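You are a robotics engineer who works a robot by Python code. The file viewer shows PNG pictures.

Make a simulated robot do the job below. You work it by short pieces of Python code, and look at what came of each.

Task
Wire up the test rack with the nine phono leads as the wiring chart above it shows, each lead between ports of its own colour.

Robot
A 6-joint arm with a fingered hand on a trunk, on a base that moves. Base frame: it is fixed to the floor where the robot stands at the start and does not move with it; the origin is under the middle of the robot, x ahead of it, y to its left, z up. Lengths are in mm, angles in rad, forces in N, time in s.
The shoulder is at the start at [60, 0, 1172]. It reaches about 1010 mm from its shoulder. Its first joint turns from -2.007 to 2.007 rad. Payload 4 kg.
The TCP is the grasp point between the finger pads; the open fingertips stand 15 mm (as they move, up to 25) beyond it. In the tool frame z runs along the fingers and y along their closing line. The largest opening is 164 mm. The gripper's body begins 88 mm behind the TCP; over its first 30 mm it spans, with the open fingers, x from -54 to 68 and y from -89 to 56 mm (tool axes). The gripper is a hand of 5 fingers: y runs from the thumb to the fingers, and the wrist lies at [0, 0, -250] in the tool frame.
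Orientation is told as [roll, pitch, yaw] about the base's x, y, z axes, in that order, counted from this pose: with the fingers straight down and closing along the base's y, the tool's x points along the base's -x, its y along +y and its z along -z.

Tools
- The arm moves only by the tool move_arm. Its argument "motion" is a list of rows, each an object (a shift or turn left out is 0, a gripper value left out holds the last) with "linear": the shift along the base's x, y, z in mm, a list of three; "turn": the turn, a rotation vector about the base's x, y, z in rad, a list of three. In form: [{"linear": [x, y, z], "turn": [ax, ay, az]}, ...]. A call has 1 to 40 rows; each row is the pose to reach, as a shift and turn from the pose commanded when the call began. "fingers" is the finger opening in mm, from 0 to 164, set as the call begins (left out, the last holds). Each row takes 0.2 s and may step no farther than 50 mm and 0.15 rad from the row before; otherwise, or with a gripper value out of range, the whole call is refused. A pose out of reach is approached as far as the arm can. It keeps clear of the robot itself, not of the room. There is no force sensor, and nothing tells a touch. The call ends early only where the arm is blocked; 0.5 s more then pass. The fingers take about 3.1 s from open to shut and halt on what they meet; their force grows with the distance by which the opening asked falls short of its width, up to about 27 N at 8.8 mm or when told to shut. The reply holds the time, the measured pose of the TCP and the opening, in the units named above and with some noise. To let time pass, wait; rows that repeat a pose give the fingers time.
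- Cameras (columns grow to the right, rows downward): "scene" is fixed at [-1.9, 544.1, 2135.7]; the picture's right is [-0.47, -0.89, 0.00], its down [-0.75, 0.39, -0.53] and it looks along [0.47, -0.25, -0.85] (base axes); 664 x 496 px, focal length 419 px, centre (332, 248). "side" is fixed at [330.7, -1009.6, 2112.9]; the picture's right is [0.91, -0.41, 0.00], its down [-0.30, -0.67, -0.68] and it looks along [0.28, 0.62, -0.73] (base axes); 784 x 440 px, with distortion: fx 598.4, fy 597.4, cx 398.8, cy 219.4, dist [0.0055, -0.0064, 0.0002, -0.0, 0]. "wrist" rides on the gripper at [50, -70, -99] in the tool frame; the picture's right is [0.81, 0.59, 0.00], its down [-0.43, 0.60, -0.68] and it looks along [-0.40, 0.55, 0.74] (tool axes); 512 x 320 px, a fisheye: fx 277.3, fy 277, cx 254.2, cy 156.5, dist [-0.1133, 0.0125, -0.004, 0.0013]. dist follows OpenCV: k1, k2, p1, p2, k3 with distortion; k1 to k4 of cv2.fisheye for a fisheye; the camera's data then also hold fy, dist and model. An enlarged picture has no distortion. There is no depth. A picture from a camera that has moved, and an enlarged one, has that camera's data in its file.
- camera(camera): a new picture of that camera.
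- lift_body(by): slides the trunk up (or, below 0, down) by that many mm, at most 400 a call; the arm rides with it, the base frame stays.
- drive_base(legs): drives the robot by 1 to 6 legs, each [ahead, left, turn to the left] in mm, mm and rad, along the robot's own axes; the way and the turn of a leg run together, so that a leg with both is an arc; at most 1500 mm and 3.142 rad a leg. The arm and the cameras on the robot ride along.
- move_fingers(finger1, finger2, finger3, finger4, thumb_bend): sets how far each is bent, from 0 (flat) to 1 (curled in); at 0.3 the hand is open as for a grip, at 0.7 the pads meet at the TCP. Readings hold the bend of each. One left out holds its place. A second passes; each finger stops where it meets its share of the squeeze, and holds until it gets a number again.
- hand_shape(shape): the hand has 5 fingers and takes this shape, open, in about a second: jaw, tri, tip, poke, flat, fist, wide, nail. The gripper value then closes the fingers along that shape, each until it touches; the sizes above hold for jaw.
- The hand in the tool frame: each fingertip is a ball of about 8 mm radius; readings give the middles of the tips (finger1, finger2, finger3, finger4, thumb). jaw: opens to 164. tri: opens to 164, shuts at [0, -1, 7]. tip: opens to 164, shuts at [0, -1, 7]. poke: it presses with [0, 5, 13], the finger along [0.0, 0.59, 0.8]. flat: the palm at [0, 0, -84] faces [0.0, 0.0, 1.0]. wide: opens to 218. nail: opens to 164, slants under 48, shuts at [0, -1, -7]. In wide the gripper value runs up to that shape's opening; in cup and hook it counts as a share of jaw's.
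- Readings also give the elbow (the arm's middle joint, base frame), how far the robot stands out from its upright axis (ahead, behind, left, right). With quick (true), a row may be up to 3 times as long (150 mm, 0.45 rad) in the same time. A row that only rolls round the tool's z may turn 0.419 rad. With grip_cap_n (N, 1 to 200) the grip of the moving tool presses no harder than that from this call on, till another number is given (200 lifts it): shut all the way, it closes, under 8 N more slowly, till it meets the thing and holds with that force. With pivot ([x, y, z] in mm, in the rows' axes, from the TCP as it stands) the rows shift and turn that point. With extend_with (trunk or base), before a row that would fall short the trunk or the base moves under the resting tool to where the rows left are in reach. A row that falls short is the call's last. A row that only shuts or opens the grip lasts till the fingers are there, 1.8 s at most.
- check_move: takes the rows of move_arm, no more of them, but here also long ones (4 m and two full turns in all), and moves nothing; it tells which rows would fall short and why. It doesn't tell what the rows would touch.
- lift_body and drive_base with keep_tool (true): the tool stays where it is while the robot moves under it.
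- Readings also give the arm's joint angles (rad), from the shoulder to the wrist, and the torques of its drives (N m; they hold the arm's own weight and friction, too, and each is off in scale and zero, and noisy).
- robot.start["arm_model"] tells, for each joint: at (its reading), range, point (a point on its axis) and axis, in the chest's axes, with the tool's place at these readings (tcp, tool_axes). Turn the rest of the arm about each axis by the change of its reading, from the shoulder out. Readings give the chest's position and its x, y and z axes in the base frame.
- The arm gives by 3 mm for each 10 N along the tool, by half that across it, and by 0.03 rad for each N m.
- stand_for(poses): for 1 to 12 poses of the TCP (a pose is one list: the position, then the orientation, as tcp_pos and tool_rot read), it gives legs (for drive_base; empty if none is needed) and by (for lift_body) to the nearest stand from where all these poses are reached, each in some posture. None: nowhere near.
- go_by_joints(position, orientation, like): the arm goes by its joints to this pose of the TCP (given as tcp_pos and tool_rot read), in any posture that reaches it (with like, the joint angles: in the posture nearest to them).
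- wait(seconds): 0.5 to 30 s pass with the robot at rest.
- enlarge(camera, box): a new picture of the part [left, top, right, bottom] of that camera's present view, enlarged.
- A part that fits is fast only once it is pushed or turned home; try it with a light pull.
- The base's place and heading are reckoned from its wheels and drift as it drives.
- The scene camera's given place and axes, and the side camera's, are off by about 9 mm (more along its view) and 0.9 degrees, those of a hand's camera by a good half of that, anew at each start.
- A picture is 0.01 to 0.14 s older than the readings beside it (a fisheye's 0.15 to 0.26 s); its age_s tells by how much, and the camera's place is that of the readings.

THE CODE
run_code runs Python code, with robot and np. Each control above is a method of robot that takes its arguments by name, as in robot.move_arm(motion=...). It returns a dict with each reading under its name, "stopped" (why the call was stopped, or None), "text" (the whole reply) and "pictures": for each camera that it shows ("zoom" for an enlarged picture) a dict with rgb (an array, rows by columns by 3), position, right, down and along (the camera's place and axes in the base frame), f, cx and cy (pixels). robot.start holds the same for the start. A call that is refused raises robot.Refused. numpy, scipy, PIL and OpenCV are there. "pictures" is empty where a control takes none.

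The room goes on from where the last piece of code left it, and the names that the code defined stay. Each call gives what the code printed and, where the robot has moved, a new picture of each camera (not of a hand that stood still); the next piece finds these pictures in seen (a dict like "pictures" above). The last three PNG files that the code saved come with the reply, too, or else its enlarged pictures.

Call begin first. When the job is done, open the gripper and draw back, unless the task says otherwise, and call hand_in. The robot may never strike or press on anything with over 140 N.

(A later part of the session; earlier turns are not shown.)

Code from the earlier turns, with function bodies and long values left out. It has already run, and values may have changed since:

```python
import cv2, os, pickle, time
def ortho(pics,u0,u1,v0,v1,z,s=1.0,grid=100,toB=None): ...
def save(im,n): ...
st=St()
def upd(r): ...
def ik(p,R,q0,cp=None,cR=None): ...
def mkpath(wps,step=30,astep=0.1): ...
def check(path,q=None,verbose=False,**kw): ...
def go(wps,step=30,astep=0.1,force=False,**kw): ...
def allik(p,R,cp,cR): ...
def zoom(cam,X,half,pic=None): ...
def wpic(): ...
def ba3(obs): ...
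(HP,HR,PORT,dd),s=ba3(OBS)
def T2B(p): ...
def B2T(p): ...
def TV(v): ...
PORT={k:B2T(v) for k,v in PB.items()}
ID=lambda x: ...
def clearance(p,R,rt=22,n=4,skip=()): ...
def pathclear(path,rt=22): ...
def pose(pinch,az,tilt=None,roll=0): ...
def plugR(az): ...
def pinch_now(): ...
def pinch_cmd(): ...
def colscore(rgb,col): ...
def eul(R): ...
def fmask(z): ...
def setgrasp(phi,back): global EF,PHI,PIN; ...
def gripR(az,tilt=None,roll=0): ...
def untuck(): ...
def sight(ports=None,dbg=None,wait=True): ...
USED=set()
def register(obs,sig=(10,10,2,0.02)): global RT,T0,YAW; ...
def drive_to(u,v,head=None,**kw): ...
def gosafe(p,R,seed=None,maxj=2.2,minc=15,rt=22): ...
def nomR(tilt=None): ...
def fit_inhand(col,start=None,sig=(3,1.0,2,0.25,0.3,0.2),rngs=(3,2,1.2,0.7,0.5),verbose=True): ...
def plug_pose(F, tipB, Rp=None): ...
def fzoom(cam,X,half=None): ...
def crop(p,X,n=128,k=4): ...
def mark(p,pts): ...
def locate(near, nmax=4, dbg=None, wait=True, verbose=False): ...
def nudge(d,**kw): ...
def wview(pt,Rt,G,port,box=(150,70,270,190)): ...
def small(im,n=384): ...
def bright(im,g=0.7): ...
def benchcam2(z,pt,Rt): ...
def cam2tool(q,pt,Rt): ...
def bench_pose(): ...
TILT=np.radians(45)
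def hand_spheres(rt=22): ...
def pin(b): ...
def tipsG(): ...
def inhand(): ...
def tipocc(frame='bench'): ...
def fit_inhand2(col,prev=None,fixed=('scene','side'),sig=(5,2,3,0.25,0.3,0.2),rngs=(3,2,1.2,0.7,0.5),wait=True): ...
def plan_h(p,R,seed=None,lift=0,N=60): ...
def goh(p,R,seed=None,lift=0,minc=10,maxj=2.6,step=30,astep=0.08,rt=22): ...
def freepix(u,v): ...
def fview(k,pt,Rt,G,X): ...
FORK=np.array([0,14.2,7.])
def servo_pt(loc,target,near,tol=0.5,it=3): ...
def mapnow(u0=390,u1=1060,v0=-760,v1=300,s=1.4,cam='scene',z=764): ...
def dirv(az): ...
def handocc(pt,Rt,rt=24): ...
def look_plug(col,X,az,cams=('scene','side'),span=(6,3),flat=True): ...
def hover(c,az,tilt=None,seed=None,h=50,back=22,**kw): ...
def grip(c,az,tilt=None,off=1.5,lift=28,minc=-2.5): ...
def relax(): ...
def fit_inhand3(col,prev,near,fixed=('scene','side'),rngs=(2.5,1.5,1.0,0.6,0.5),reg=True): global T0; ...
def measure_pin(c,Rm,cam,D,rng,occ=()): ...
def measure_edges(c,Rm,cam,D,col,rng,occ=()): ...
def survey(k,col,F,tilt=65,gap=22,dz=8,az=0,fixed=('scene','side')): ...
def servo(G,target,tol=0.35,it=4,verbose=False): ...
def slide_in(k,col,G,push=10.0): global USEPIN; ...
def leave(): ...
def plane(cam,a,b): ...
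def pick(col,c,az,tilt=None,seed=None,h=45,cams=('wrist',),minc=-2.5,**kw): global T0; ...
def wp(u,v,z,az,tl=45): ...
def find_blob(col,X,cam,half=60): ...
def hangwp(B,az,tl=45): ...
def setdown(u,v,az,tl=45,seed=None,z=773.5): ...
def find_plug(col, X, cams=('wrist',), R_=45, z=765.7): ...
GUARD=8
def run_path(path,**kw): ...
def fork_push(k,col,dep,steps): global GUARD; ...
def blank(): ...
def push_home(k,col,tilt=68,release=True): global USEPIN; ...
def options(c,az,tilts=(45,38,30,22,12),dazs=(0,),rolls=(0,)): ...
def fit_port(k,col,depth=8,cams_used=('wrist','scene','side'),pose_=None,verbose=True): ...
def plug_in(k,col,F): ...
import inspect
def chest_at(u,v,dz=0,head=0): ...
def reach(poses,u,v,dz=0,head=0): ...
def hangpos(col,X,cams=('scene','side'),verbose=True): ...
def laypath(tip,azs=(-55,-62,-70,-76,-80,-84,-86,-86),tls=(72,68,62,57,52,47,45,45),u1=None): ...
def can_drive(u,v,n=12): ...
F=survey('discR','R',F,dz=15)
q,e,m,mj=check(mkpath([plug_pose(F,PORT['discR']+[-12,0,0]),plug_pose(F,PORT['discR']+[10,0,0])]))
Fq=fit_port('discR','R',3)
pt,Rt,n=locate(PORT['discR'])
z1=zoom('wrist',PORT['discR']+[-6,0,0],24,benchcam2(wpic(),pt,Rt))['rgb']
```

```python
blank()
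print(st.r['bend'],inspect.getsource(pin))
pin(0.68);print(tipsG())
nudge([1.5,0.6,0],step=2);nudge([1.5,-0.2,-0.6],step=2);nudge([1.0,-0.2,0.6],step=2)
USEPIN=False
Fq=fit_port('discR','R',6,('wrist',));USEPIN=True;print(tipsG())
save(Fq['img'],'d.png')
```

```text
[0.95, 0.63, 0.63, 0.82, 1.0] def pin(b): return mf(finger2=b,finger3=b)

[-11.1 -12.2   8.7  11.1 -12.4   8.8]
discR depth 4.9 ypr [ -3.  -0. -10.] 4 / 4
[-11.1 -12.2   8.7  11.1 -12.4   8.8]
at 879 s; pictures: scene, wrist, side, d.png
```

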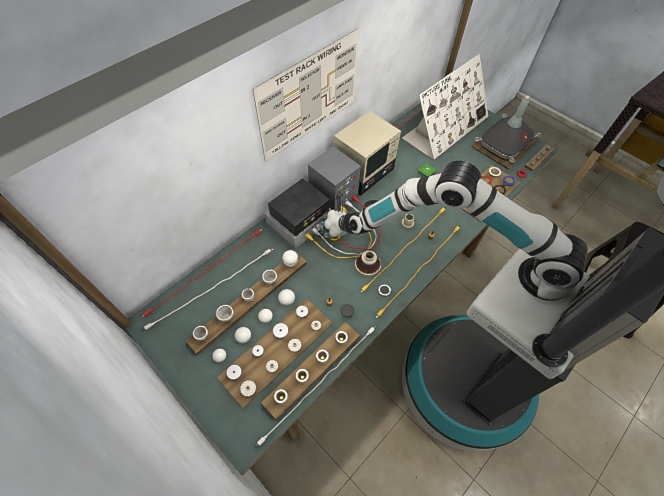

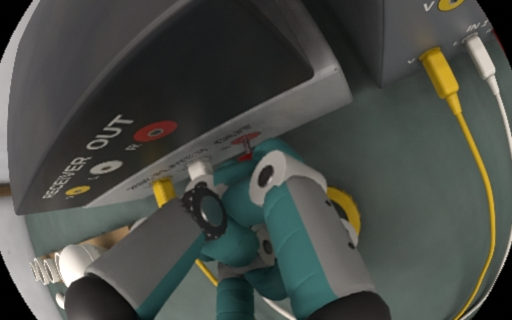

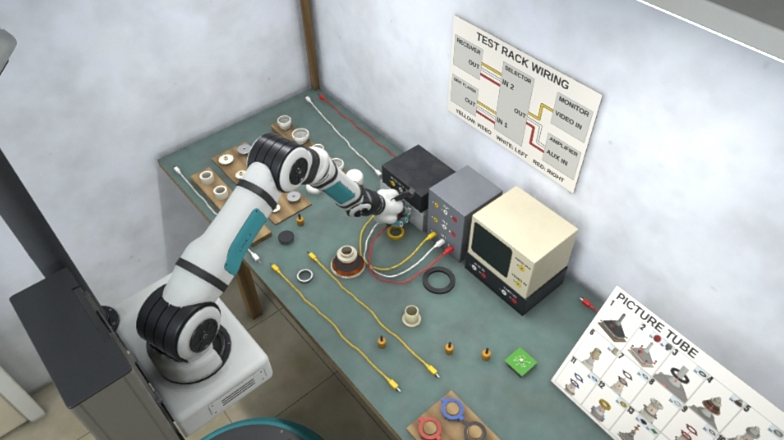

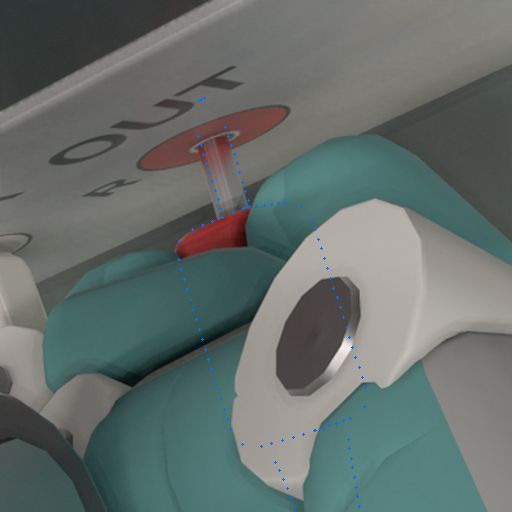

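```python
blank()
pin(0.605);upd(robot.wait(seconds=0.6));nudge([-12,0,1],step=6);nudge([-14,0,2],step=7)
USEPIN=False
Fq=fit_port('discR','R',5,('wrist','side','scene'));USEPIN=True
save(Fq['img'],'d.png')
```

```text
discR depth 3.5 ypr [-2. -3. -2.] 77 / 94
at 884 s; pictures: scene, wrist, side, d.png
```

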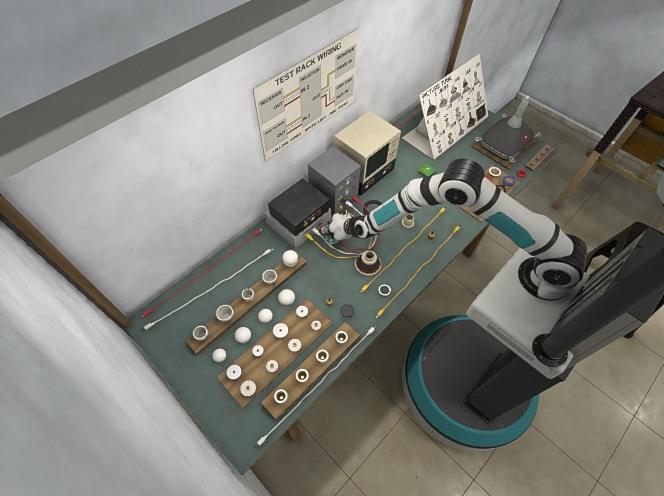

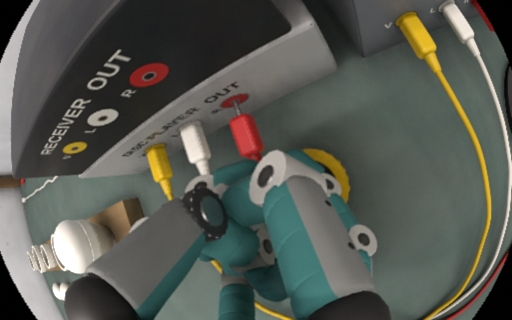

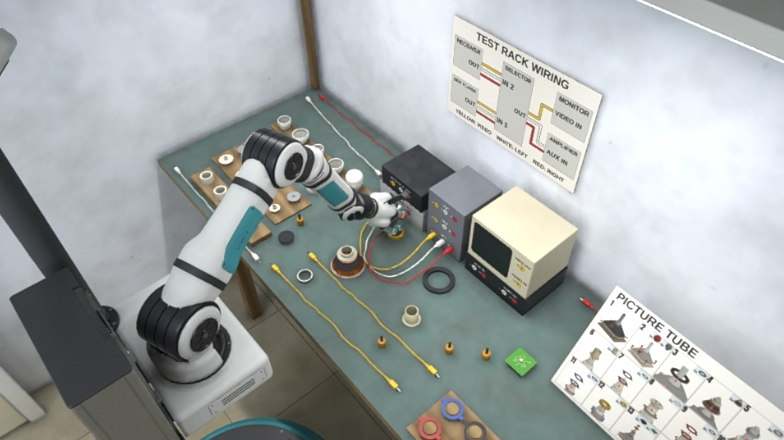

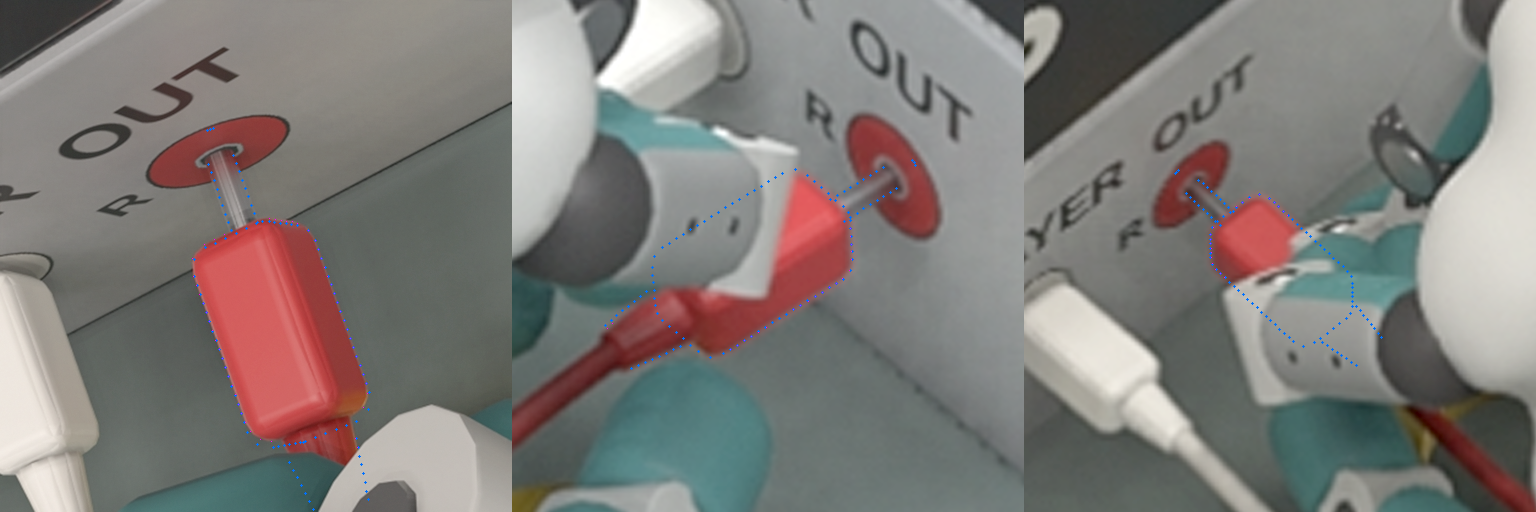

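```python
blank()
k='discR';col='R'
USEPIN=False
try:
    tg=Fq['c']+Fq['R']@[-21.5,0,0];print(tg-PORT[k]);tg[1:]=0.3*tg[1:]+0.7*PORT[k][1:];tg[2]+=0.3
    R=gripR(0,np.radians(68));p=T2B(tg+[-2,0,2])-R@FORK;print(clearance(T2B(tg)-R@FORK,R,22))
    pin(0.615);go([(p,R)],astep=0.06,step=10)
    servo_pt(FORK,tg,PORT[k])
    for b_ in (0.64,0.66): pin(b_)
    F1=fit_port(k,col,4,('wrist',));print(tipsG())
    nudge([7,0,0.5],step=2)
    F2=fit_port(k,col,6,('wrist',));print(tipsG(),np.array(st.r['joint torques'])[[0,5]])
    save(np.hstack([F1['img'],F2['img']]),'d.png')
finally: USEPIN=True
```

```text
[-43.35   2.05  -2.16]
[('ringY', 7.0), ('table', 18.0), ('yokeT', 24.4), ('yokeM', 25.2)]
discR depth 3.7 ypr [0. 0. 0.] 47 / 48
[-10.3 -12.6   6.2   8.9 -12.1   5.7]
discR depth 6.3 ypr [ 3. -0.  2.] 44 / 44
[-11.1 -13.4   6.   10.4 -12.8   5.6] [0.27 1.79]
at 892 s; pictures: scene, wrist, side, d.png
```

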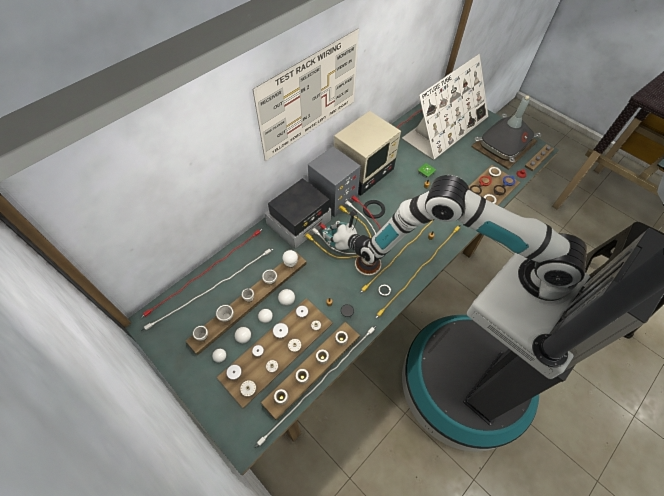

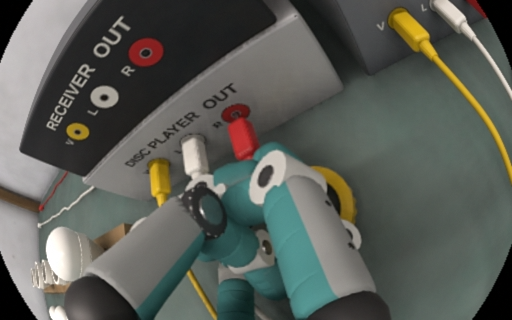

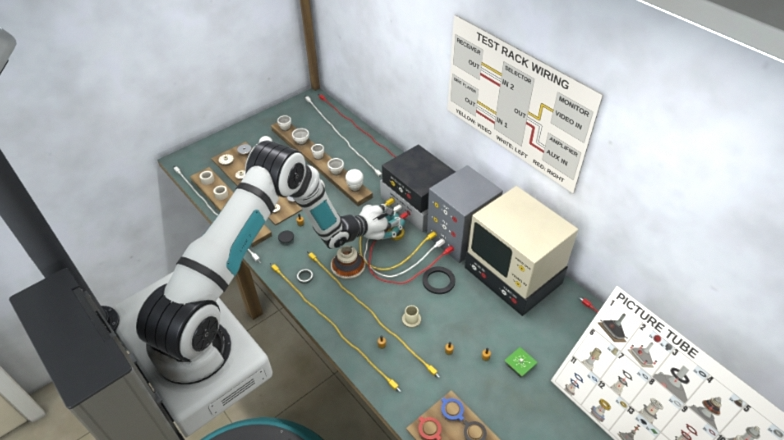

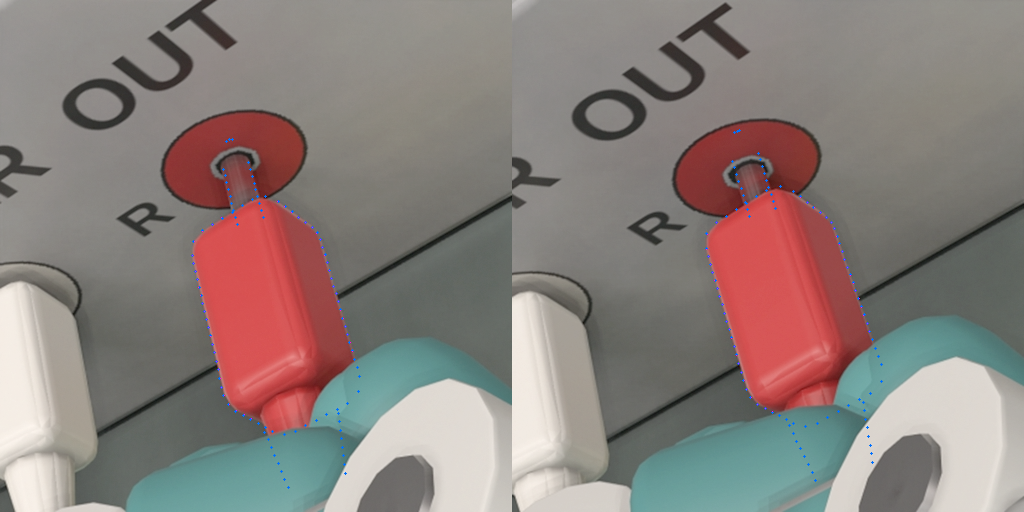

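```python
blank()
USEPIN=False
try:
    Fq=fork_push(k,col,6.3,(4,3,2,2,2,2));ims=[small(Fq['img'],384)]
    pin(0.605);upd(robot.wait(seconds=0.5));nudge([-6,0,2],step=6)
    Fq=fit_port(k,col,12,('wrist',));ims.append(small(Fq['img'],384))
    if Fq['depth']>12.6: USED.add(k);print('HOME',k)
    save(np.hstack(ims),'d.png')
finally: USEPIN=True
```

```text
discR depth 7.3 ypr [ 2. -1. -1.] 41 / 41
  pushed 4 fork [-38.65   0.32  -0.92] [-10.9 -13.2   7.5   9.8 -12.5   8.3] j1,j6 [2.66 2.61]
discR depth 8.5 ypr [ 3.  0. -3.] 38 / 38
  pushed 7 fork [-35.43   0.55  -0.54] [ -8.9 -13.8   6.   10.8 -13.1   6. ] j1,j6 [3.84 3.37]
discR depth 13.6 ypr [ 1. -0. -7.] 34 / 35
  pushed 9 fork [-32.92  -1.24   0.99] [-11.5 -14.5   7.4   9.2 -13.4   7.7] j1,j6 [2.24 2.17]
discR depth 14.1 ypr [  1.  -1. -10.] 52 / 54
HOME discR
at 900 s; pictures: scene, wrist, side, d.png
```

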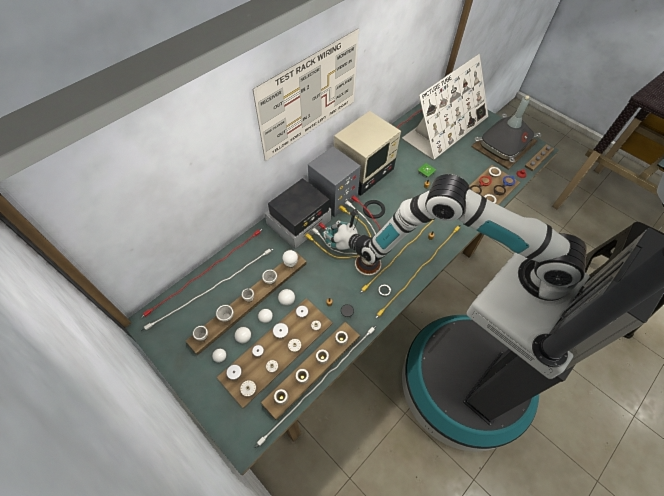

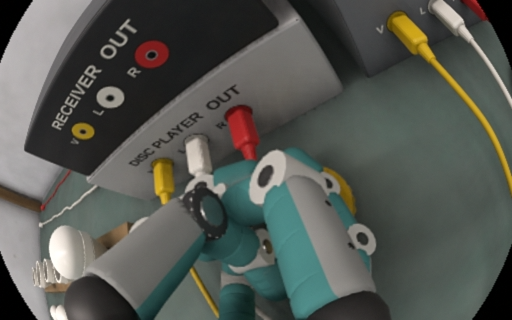

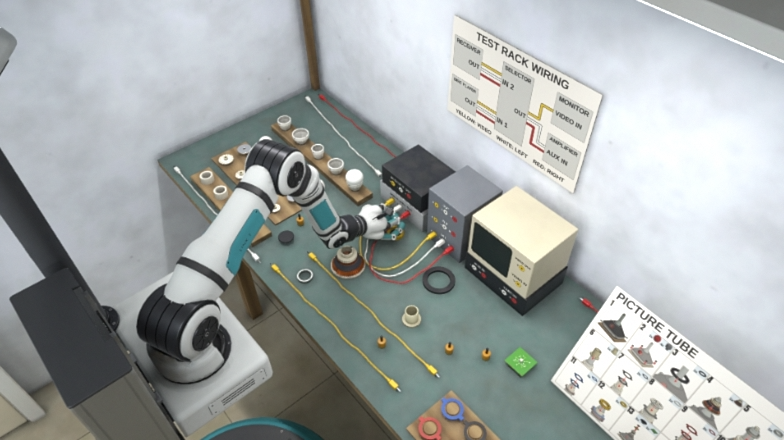

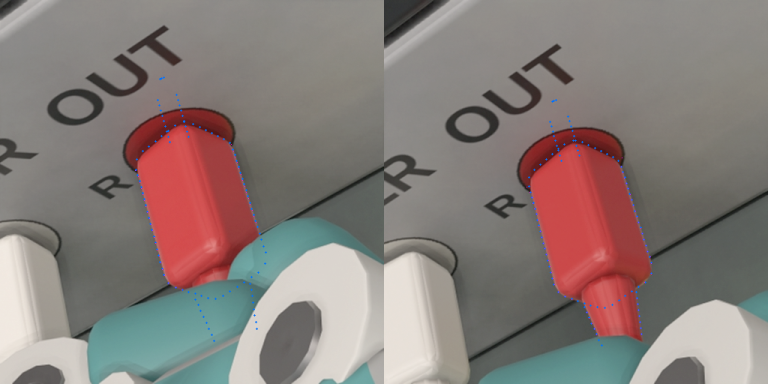

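```python
blank()
leave()
def topview(k,dz=42,du=-32,tl=42):
    P=PORT[k];W=wp(P[0]+du,P[1]+22,P[2]+dz,-12,tl);return W
print(clearance(*topview('discR'),27),B2T(topview('discR')[0]+topview('discR')[1]@HP)-PORT['discR'])
def inspect_port(k,col,**kw):
    global USEPIN
    upd(robot.wait(seconds=0.5));pt,Rt,n=locate(PORT[k]);USEPIN=False
    try: Fq=fit_port(k,col,13,('wrist',),(pt,Rt,n))
    finally: USEPIN=True
    wb=benchcam2(wpic(),pt,Rt);z_=benchcam2(zoom('wrist',PORT[k]+[-8,0,0],42,wb),pt,Rt)
    im=ortho([z_],PORT[k][0]-32,PORT[k][0]+8,PORT[k][1]-15,PORT[k][1]+15,PORT[k][2]+6,8,grid=0,toB=ID)
    return bright(im),Fq
go([topview('discR',70,-50),topview('discR')],step=15)
im,Fq=inspect_port('discR','R');save(np.hstack([im,small(Fq['img'],320)]),'d.png')
```

```text
[('disc', 17.6), ('sel', 51.1), ('ringY', 55.2), ('table', 65.8)] [-46.64 -37.01 176.72]
discR depth 13.8 ypr [  1.  -0. -10.] 47 / 48
at 905 s; pictures: scene, wrist, side, d.png
```

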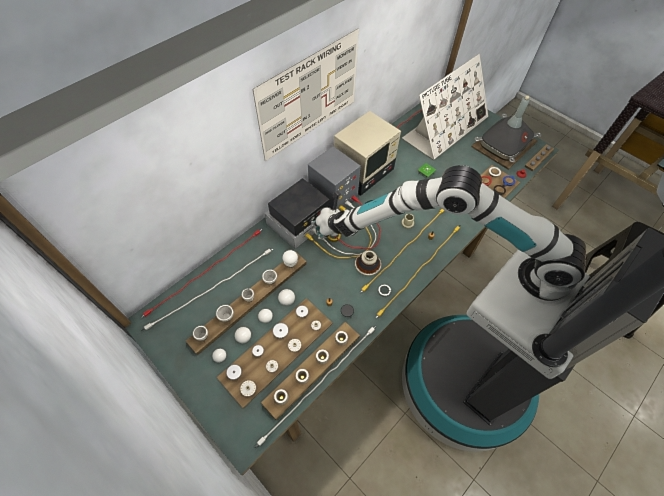

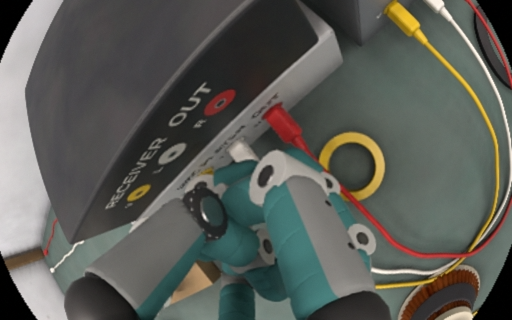

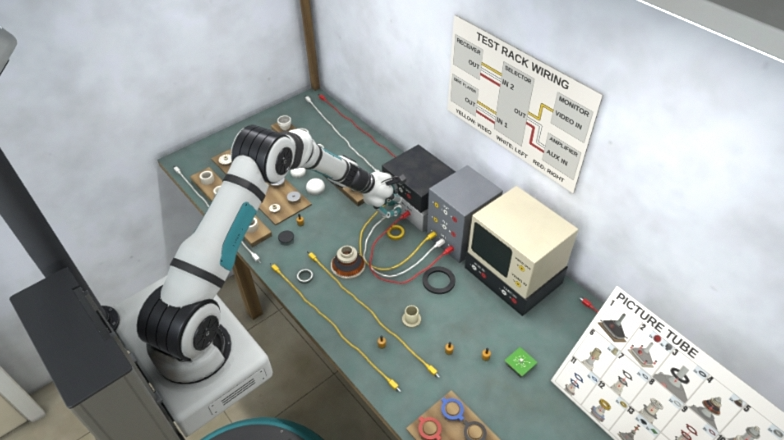

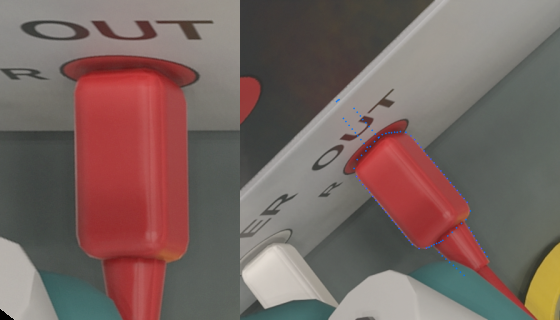

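```python
blank()
ims=[im]
for k,col in (('discL','W'),('discV','Y')):
    W=topview(k);print(clearance(*W,27)[:2]);go([W],step=15)
    im_,Fq=inspect_port(k,col);ims.insert(0,im_)
LOWIMS=ims
save(np.hstack(ims),'d.png')
```

```text
[('disc', 17.6), ('bulb', 55.8)]
discL depth 13.2 ypr [0. 0. 2.] 55 / 60
[('disc', 17.6), ('bulb', 22.4)]
discV depth 13.1 ypr [  1.   0. -16.] 46 / 48
at 909 s; pictures: scene, wrist, side, d.png
```

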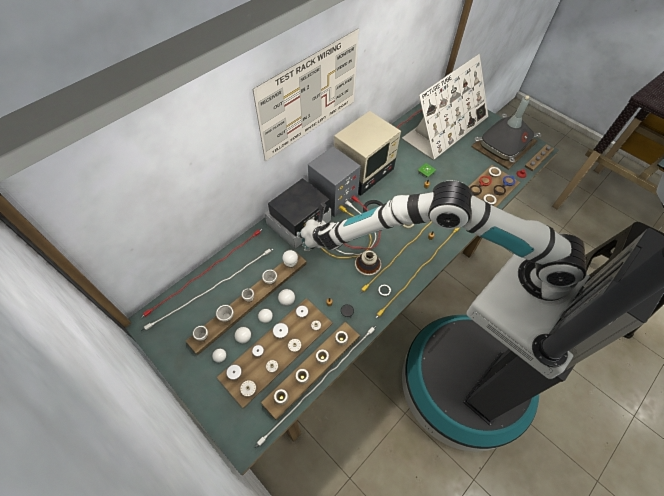

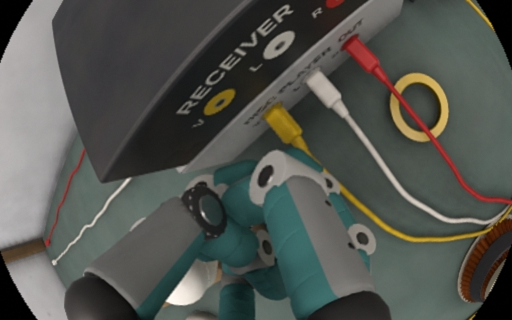

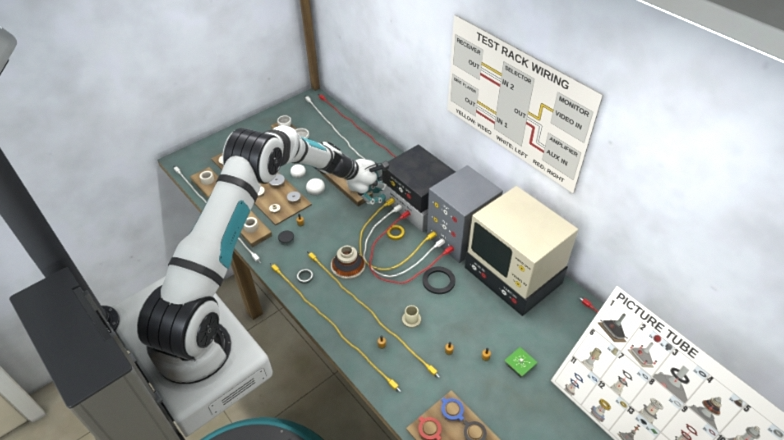

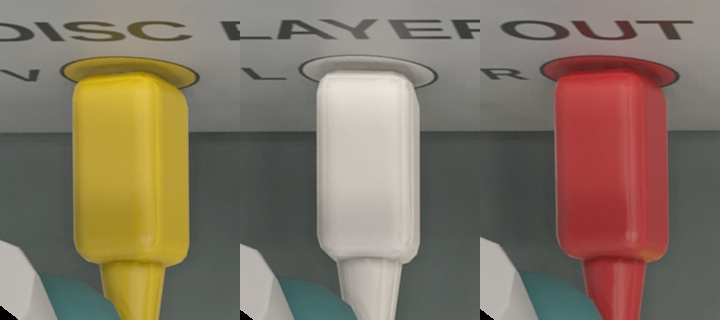

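```python
blank()
def repush(k,col,dep=13.3,steps=(6,2,1.5),tilt=68):
    global USEPIN,GUARD
    USEPIN=False
    try:
        tg=PORT[k]+[dep-25.4-21.5,0,0.5];R=gripR(0,np.radians(tilt));p=T2B(tg+[-2,0,2])-R@FORK
        cl=clearance(T2B(tg+[8,0,0])-R@FORK,R,22);assert cl[0][1]>2,cl
        pin(0.61);go([(p+TV([-8,0,40]),R)],astep=0.06,step=12);servo_pt(FORK,tg+[-8,0,30],PORT[k],tol=0.8,it=2);nudge([6,0,-28],step=8)
        servo_pt(FORK,tg,PORT[k]);F0=fit_port(k,col,dep,('wrist',))
        for b_ in (0.64,0.66): pin(b_)
        GUARD=16
        for du in steps:
            nudge([du,0,du*0.1],step=3);pt,Rt,n=locate(PORT[k]);Fq=fit_port(k,col,dep,('wrist',),(pt,Rt,n));tq=np.array(st.r['joint torques'])[[0,5]]
            print('  fork',pt+Rt@FORK-PORT[k],tipsG(),tq)
            if abs(tq[1])>3.0: break
        nudge([-8,0,0],step=4);GUARD=8
        pin(0.605);upd(robot.wait(seconds=0.5));nudge([-3,0,1],step=6);F1=fit_port(k,col,dep,('wrist',))
        return F1,np.hstack([small(F0['img'],320),small(Fq['img'],320),small(F1['img'],320)])
    finally: USEPIN=True;GUARD=8
nudge([-20,-10,5],step=12)
F1,im=repush('discV','Y')
leave();go([topview('discV')],step=15);im_,Fq=inspect_port('discV','Y')
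save(np.hstack([im,LOWIMS[0],im_]),'d.png')
```

```text
discV depth 13.3 ypr [  0.  -1. -14.] 42 / 42
discV depth 17.9 ypr [  0.  -1. -22.] 30 / 43
  fork [-30.55   0.36  -0.97] [ -9.5 -13.5   7.3  10.6 -12.    8.6] [2.01 2.36]
discV depth 17.5 ypr [  1.  -0. -19.] 29 / 43
  fork [-29.09  -0.32   1.06] [-10.  -15.3   8.    9.9 -15.1   7.1] [2.55 2.11]
discV depth 17.8 ypr [ -0.  -0. -13.] 26 / 39
  fork [-27.47   0.32  -1.3 ] [-11.4 -13.6   6.7  11.  -10.6   7. ] [3.1 2.7]
discV depth 13.6 ypr [ 0. -0. -9.] 41 / 42
discV depth 13.8 ypr [ 0. -0. -9.] 45 / 48
at 933 s; pictures: scene, wrist, side, d.png
```

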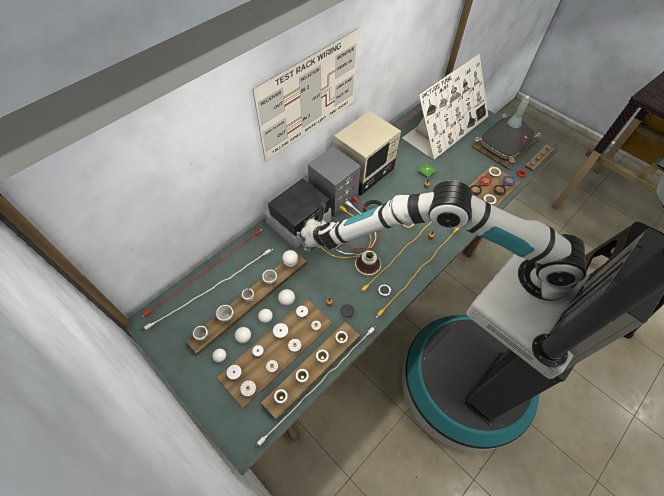

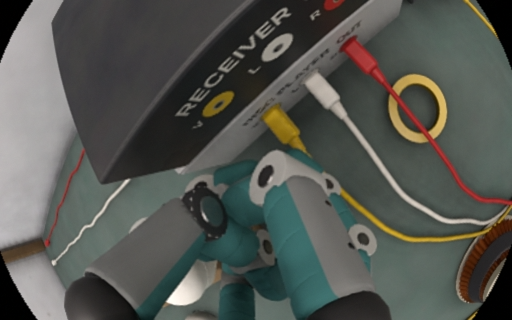

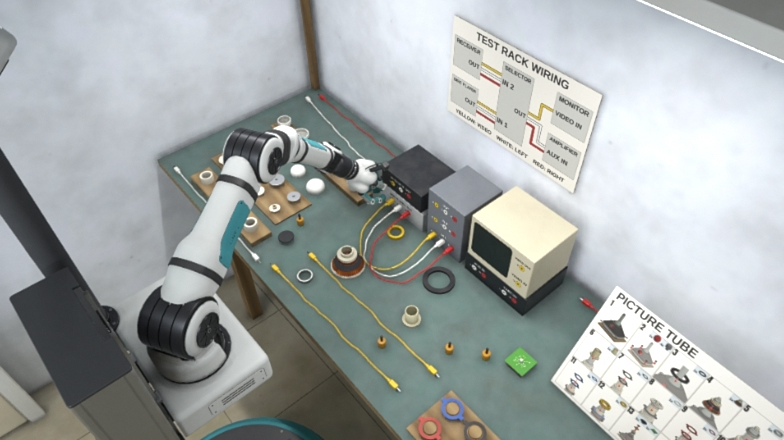

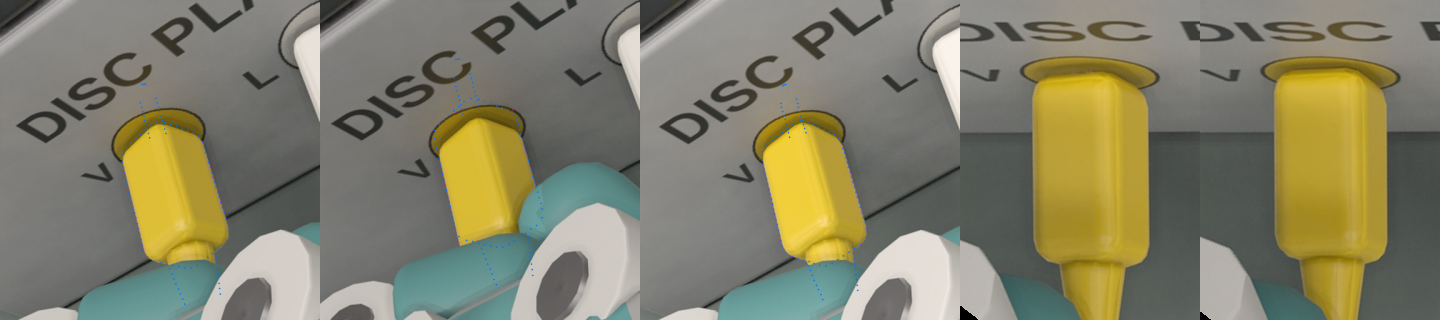

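```python
blank()
go([wp(770,-60,900,-15,48),wp(690,-150,960,-40,48)],step=25)
c=np.array([563,-562,765.7]);az=np.radians(-90)
PP=[pose(c+[0,0,4.5],az),wp(548,-110,1280,-70,68),wp(726,43,1290,-72,68)]
for u,v in ((100,60),(100,130),(140,130),(160,180)):
    print(u,v,[x[:1] for x in reach(PP,u,v)])
```

```text
100 60 [[([0.85, 1.18, 1.35, -1.62, 0.49, -0.95], 0.93)], [([-0.15, -0.32, 2.31, 1.86, -1.24, 1.9], -0.01)], [([-0.39, 0.29, 1.62, 1.96, -1.51, 1.91], -0.1)]]
100 130 [[([0.92, 1.31, 1.06, -1.36, 0.45, -1.3], 0.96)], [([0.08, -0.33, 2.32, 1.79, -1.04, 1.84], -0.02)], [([-0.26, 0.23, 1.7, 1.92, -1.39, 1.89], 0.02)]]
140 130 [[([0.97, 1.25, 1.2, -1.55, 0.41, -1.14], 0.99)], [], [([-0.28, 0.12, 1.83, 1.92, -1.4, 1.92], 0.01)]]
160 180 [[([1.03, 1.33, 1.02, -1.35, 0.38, -1.41], 0.92)], [], [([-0.19, 0.04, 1.93, 1.89, -1.31, 1.91], 0.1)]]
at 936 s; pictures: scene, wrist, side, d.png
```

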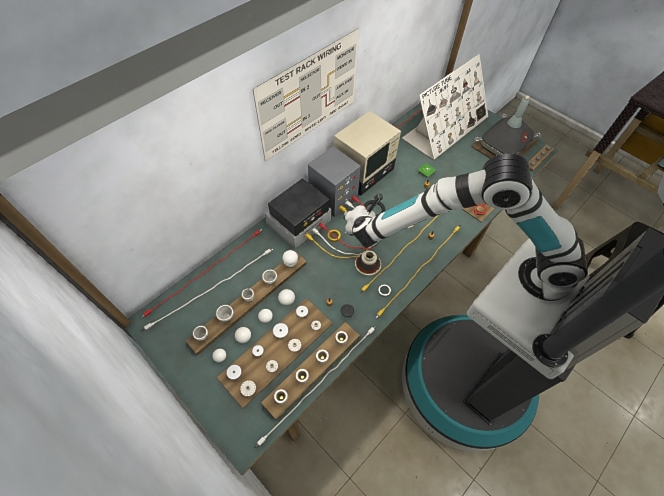

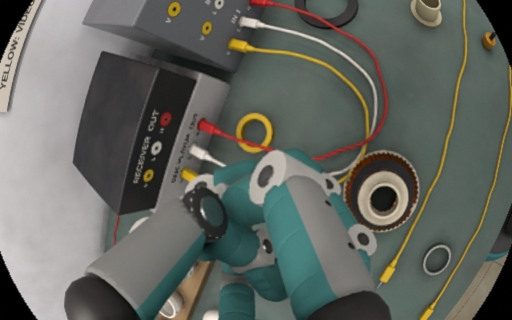

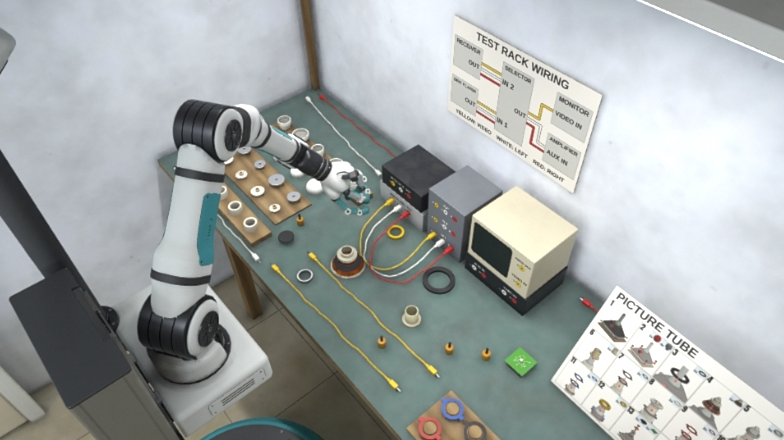

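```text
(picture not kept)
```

```python
blank()
def peelpath(A,Btip,azs=(-90,-90,-88,-84,-76,-70,-68),tls=(45,47,52,58,64,68,70),top=630):
    A=np.array(A[:2],float);Bt=np.array(Btip[:2],float);e=(A-Bt)/np.linalg.norm(A-Bt)
    return [wp(*(Bt+e*d),760+h,a,t) for h,d,a,t in zip((100,200,300,400,480,530,top),(468,408,330,225,110,48,48),azs,tls)]
W=peelpath((563,-562),(545,-37))
cp,cR=chest_at(35,40)
p0=pose(c+[0,0,4.5],az);s=[x for x in allik(*p0,cp,cR) if x[0][4]<0 and x[0][5]>0];print(s)
q=s[0][0]
for p,R in W:
    q,e,m=ik(p,R,q,cp,cR);print(q,round(e,3),round(m,2))
```

```text
[(array([ 0.75,  1.25,  0.  ,  1.19, -1.4 ,  0.55, -1.12]), np.float64(0.8625098142644219))]
[ 0.68  0.96  0.    1.49 -1.38  0.59 -1.08] 0.0 0.82
[ 0.59  0.69  0.    1.71 -1.31  0.68 -1.1 ] 0.0 0.74
[ 0.45  0.42  0.    1.9  -1.29  0.81 -1.1 ] 0.0 0.6
[ 0.22  0.16  0.    2.04 -1.24  1.01 -1.13] 0.0 0.4
[-0.07 -0.04  0.    2.11 -1.23  1.22 -1.17] 0.0 0.2
[-0.24 -0.12  0.    2.1  -1.25  1.33 -1.22] 0.0 0.09
[-0.25 -0.2   0.    1.95 -1.24  1.38 -1.45] 0.0 0.03
at 936 s; pictures: d.png
```

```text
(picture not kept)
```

```python
blank()
go([wp(640,-420,960,-70,45)],step=30)
r=drive_to(35,40)
go([wp(590,-480,900,-88,45)],step=30);print(st.q)
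F=find_plug('Y',(563,-562),cams=('side','scene'),R_=30)
c=F['c'].copy();c[2]=765.7;options(c,F['az'],tilts=(45,))
F=pick('Y',c,F['az'])
```

```text
base [38.01 31.42  0.63] 0.02
[ 0.64  0.87  0.    1.55 -1.32  0.62 -1.13]
coarse 1.0 [ 562.  -557.   765.7] -90
plug [ 562.57 -557.38  766.46] ypr [-87.28   0.36  -8.7 ] [83, 68] 106
45 0 0 [('pot2', 19.6), ('pot1', 37.0)] [(array([ 0.76,  1.2 ,  1.29, -1.52,  0.52, -1.02]), 0.89)]
plug [ 564.82 -558.71  765.77] ypr [-86.46   0.96  -1.73] [64] 56
tips [-10.9 -13.1   6.8  12.1 -15.6   7.6] -> [-10.9 -13.1   6.8  12.1 -15.6   7.6] gap 23.1
 wrist only: tip [28.71 -4.89  2.33] [-6.88 -3.71 17.34] 32 32
in hand: centre-mid [ 1.18 -1.26 -1.4 ] tip [28.71 -4.89  2.33] yaw,pitch(down+),roll [-6.88 -3.71 17.34] n [32] 32
at 958 s; pictures: scene, wrist, side, d.png
```

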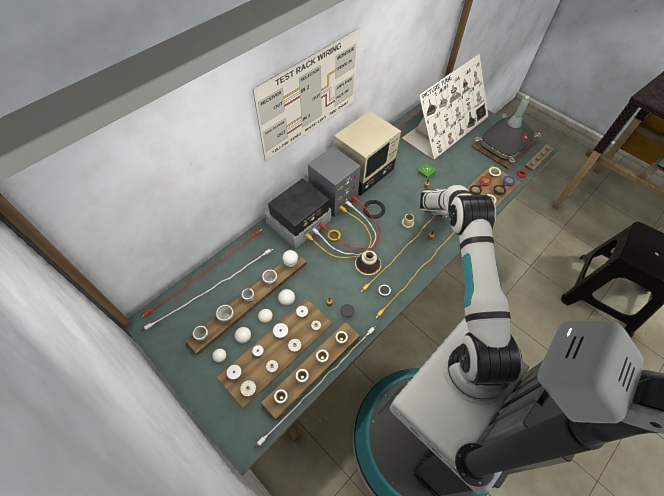

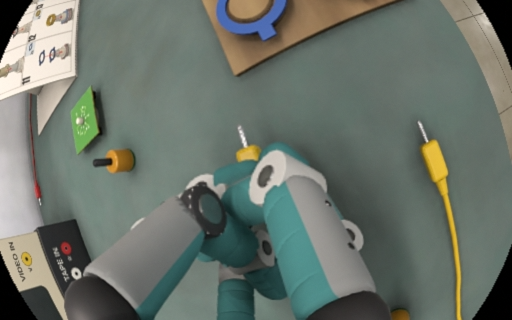

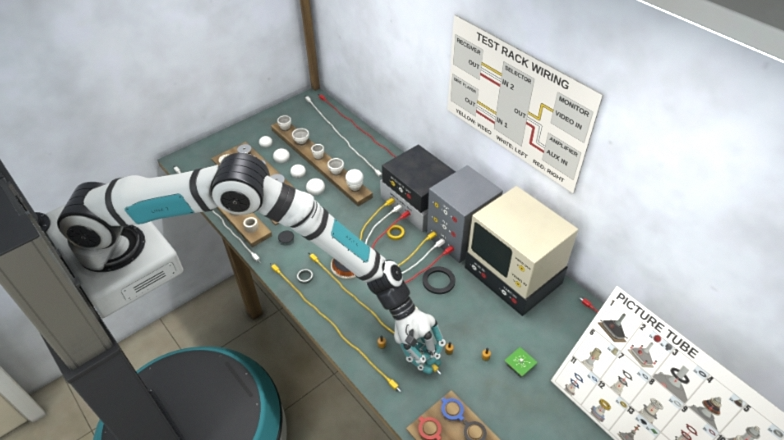

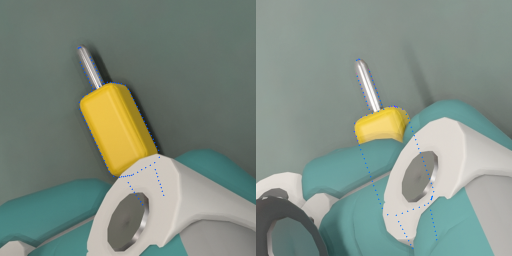

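```python
blank()
b=pinch_cmd();print(b)
setdown(b[0],b[1],-86.5,z=772)
F=find_plug('Y',(b[0],b[1]-3),cams=('wrist',),R_=20)
c=F['c'].copy();c[2]=765.7
grip(c,F['az'],off=3.0)
F2=fit_inhand2('Y',None,fixed=());save(np.hstack([F['img'],small(F2['img'],256)]),'d.png')
```

```text
[ 564.73 -557.21  793.7 ]
coarse 0.85 [ 565.23 -563.21  765.7 ] -84
plug [ 565.98 -561.36  765.88] ypr [-88.09   0.79  -2.88] [65] 56
tips [-10.9 -17.4   9.4  12.5 -16.    7.3] -> [-13.  -18.2   9.9  11.3 -17.2   7.8] gap 24.4
 wrist only: tip [28.28 -5.23 -0.41] [-7.55 -4.6   8.24] 32 32
in hand: centre-mid [ 2.02 -2.75 -1.  ] tip [28.28 -5.23 -0.41] yaw,pitch(down+),roll [-7.55 -4.6   8.24] n [32] 32
at 977 s; pictures: scene, wrist, side, d.png
```

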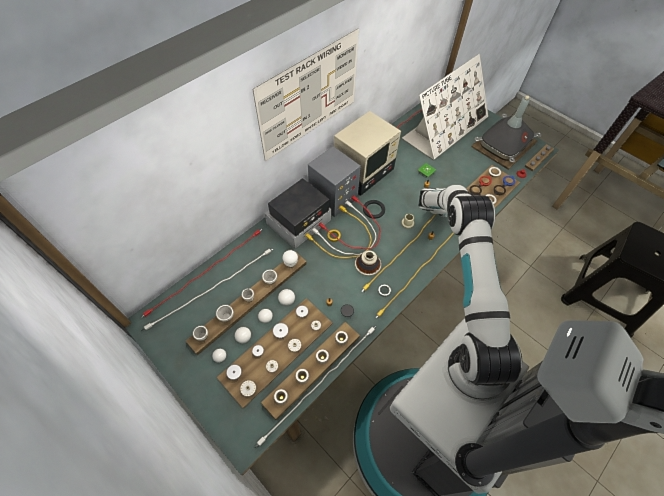

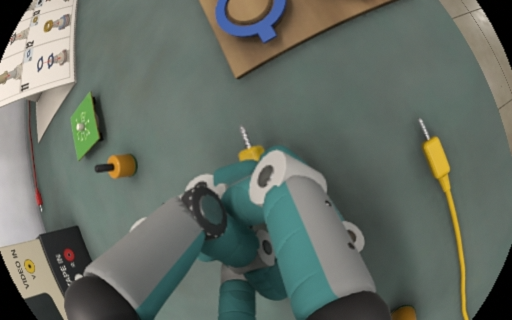

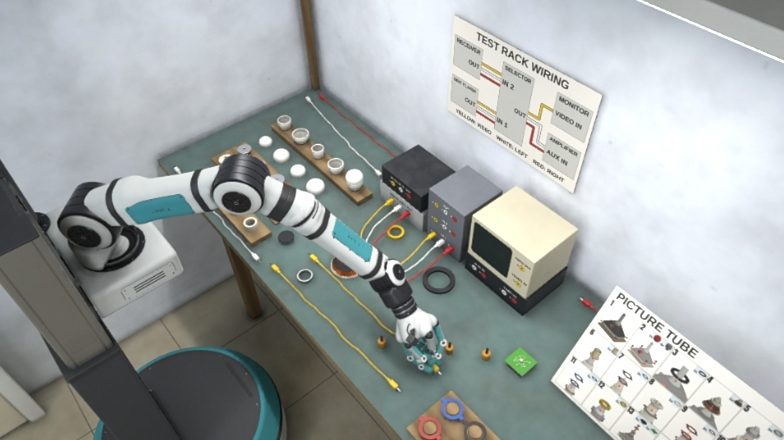

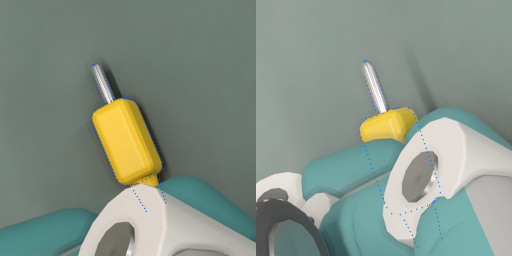

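```python
blank()
b=pinch_cmd()
setdown(b[0],b[1],-82,z=772)
F=find_plug('Y',(b[0],b[1]-3),cams=('wrist',),R_=20)
c=F['c'].copy();c[2]=765.7
def grip2(c,az,tilt=None,off=1.5,lift=28,minc=-2.5,dz=0,dbg=None):
    d=dirv(az);b=c-off*d+[0,0,dz];a=TILT if tilt is None else tilt
    cl=[x for x in clearance(*pose(b+[0,0,4.5],az,tilt),26) if x[0]!='table'];assert cl[0][1]>minc,cl
    if abs(st.r['bend'][1]-0.605)>0.012 or abs(st.r['bend'][2]-0.605)>0.012: pin(0.605)
    go([pose(b+[0,0,22],az,tilt)],step=20);go([pose(b+[0,0,4.5+4.9*np.sin(a)],az,tilt)],step=6)
    def snap():
        if dbg is not None: upd(robot.wait(seconds=0.5));dbg.append(small(bright(inhand()['rgb']),256));print(pinch_now()-c,tipsG())
    snap()
    pin(0.625);go([pose(b+[0,0,4.3],az,tilt)],step=6);snap()
    for b_ in (0.64,0.655,0.67): pin(b_)
    upd(robot.wait(seconds=2));t1=tipsG();snap()
    go([pose(b+[0,0,10],az,tilt)],step=3);go([pose(b+[0,0,lift],az,tilt)],step=10);snap()
    t=tipsG();print('tips',t1,'->',t,'gap',round(float(np.linalg.norm(st.tips[1]-st.tips[2])),1))
dbg=[];grip2(c,F['az'],off=5.5,dbg=dbg)
F2=fit_inhand2('Y',None,fixed=());save(np.hstack([F['img']]+dbg+[small(F2['img'],256)]),'d.png')
```

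```text
coarse 0.89 [ 564.88 -567.36  765.7 ] -84
plug [ 565.   -565.5   765.67] ypr [-87.55   0.86  -2.13] [71] 64
[-1.21  5.27  7.23] [-16.8 -22.7   6.2  15.5 -23.4   6.6]
[-0.66  4.59  5.13] [-13.3 -19.1   7.2  14.5 -19.5   6.5]
[-0.71  5.2   4.9 ] [-10.6 -11.8   9.1  10.  -10.7   8.2]
[-0.87  4.09 27.5 ] [-10.6 -11.8   9.1  10.1 -11.5   8.5]
tips [-10.6 -11.8   9.1  10.  -10.7   8.2] -> [-10.6 -11.8   9.1  10.1 -11.5   8.5] gap 20.7
 wrist only: tip [32.39 -4.16  0.3 ] [-7.09 -2.24  5.21] 34 33
in hand: centre-mid [ 1.79 -1.28 -3.56] tip [32.39 -4.16  0.3 ] yaw,pitch(down+),roll [-7.09 -2.24  5.21] n [34] 33
at 997 s; pictures: scene, wrist, side, d.png
```

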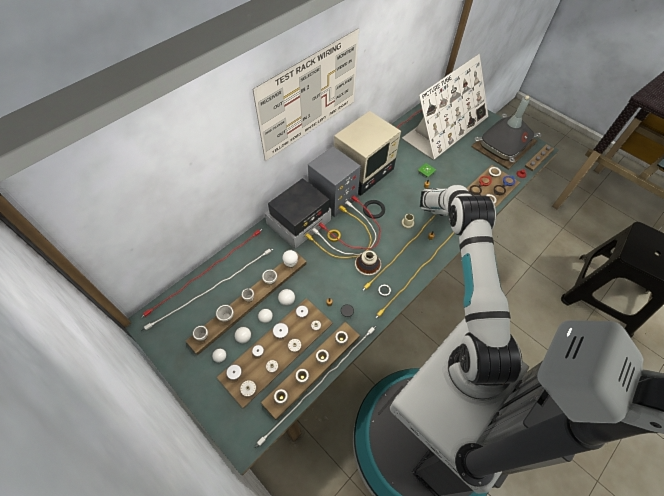

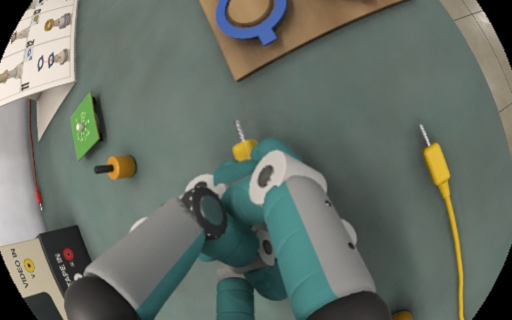

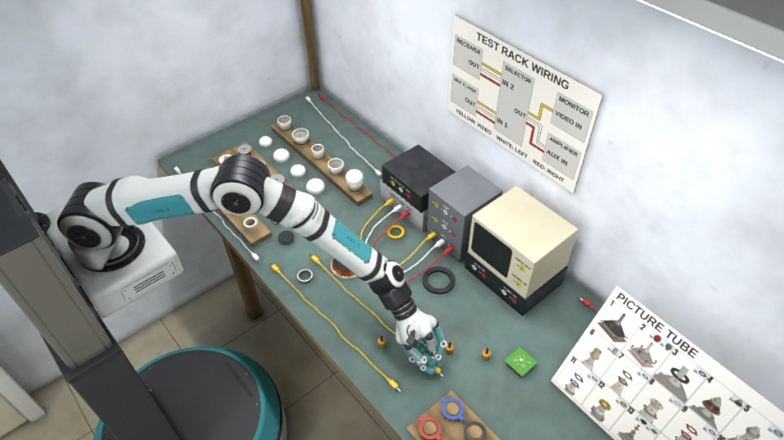

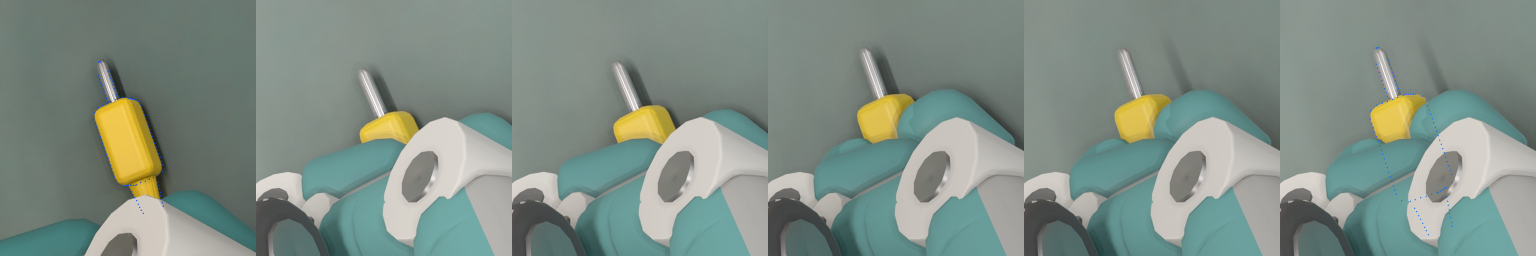

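```python
blank()
W=peelpath((564,-560),(543,-44),azs=(-87,-87,-86,-82,-72,-62,-58),tls=(45,47,52,58,64,68,70))
print(check(mkpath(W)),pathclear(mkpath(W)[2:],18))
go(W[:4],step=22);go(W[4:6],step=14);go(W[6:],step=16);upd(robot.wait(seconds=1.5));print(tipsG())
X,im=hangpos('Y',pinch_now()+[-22,40,-476]);save(im,'d.png')
```

```text
(array([-0.22, -0.33,  0.  ,  2.05, -1.26,  1.21, -1.53]), np.float64(1.8797394014336164e-15), np.float64(-0.013993313806625884), np.float64(0.08808234276647653)) [('pot2', 73.1), ('pot1', 75.1), ('sleeve', 78.0)]
Traceback (most recent call last):
  File "code137", line 5, in <module>
    go(W[:4],step=22);go(W[4:6],step=14);go(W[6:],step=16);upd(robot.wait(seconds=1.5));print(tipsG())
                                         ~~^^^^^^^^^^^^^^^
  File "code9", line 65, in go
    if (e>0.01 or m<0.0 or mj>0.6) and not force: raise RuntimeError(f'path bad q={q} e={e:.3f} margin={m:.2f} jump={mj:.2f}')
                                                  ^^^^^^^^^^^^^^^^^^^^^^^^^^^^^^^^^^^^^^^^^^^^^^^^^^^^^^^^^^^^^^^^^^^^^^^^^^^^
RuntimeError: path bad q=[-0.21 -0.32  0.    2.05 -1.26  1.21 -1.53] e=0.000 margin=-0.01 jump=0.04
at 1008 s; pictures: scene, wrist, side, d.png
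```

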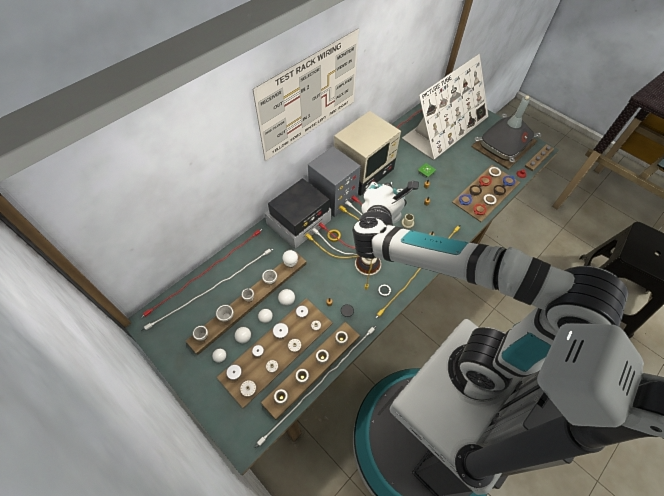

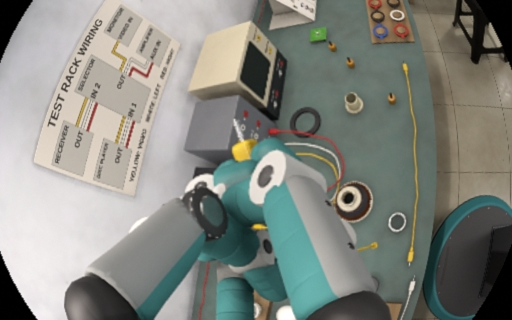

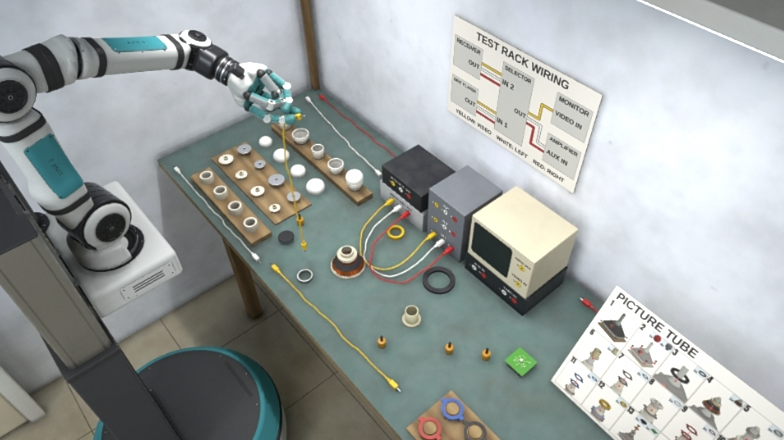

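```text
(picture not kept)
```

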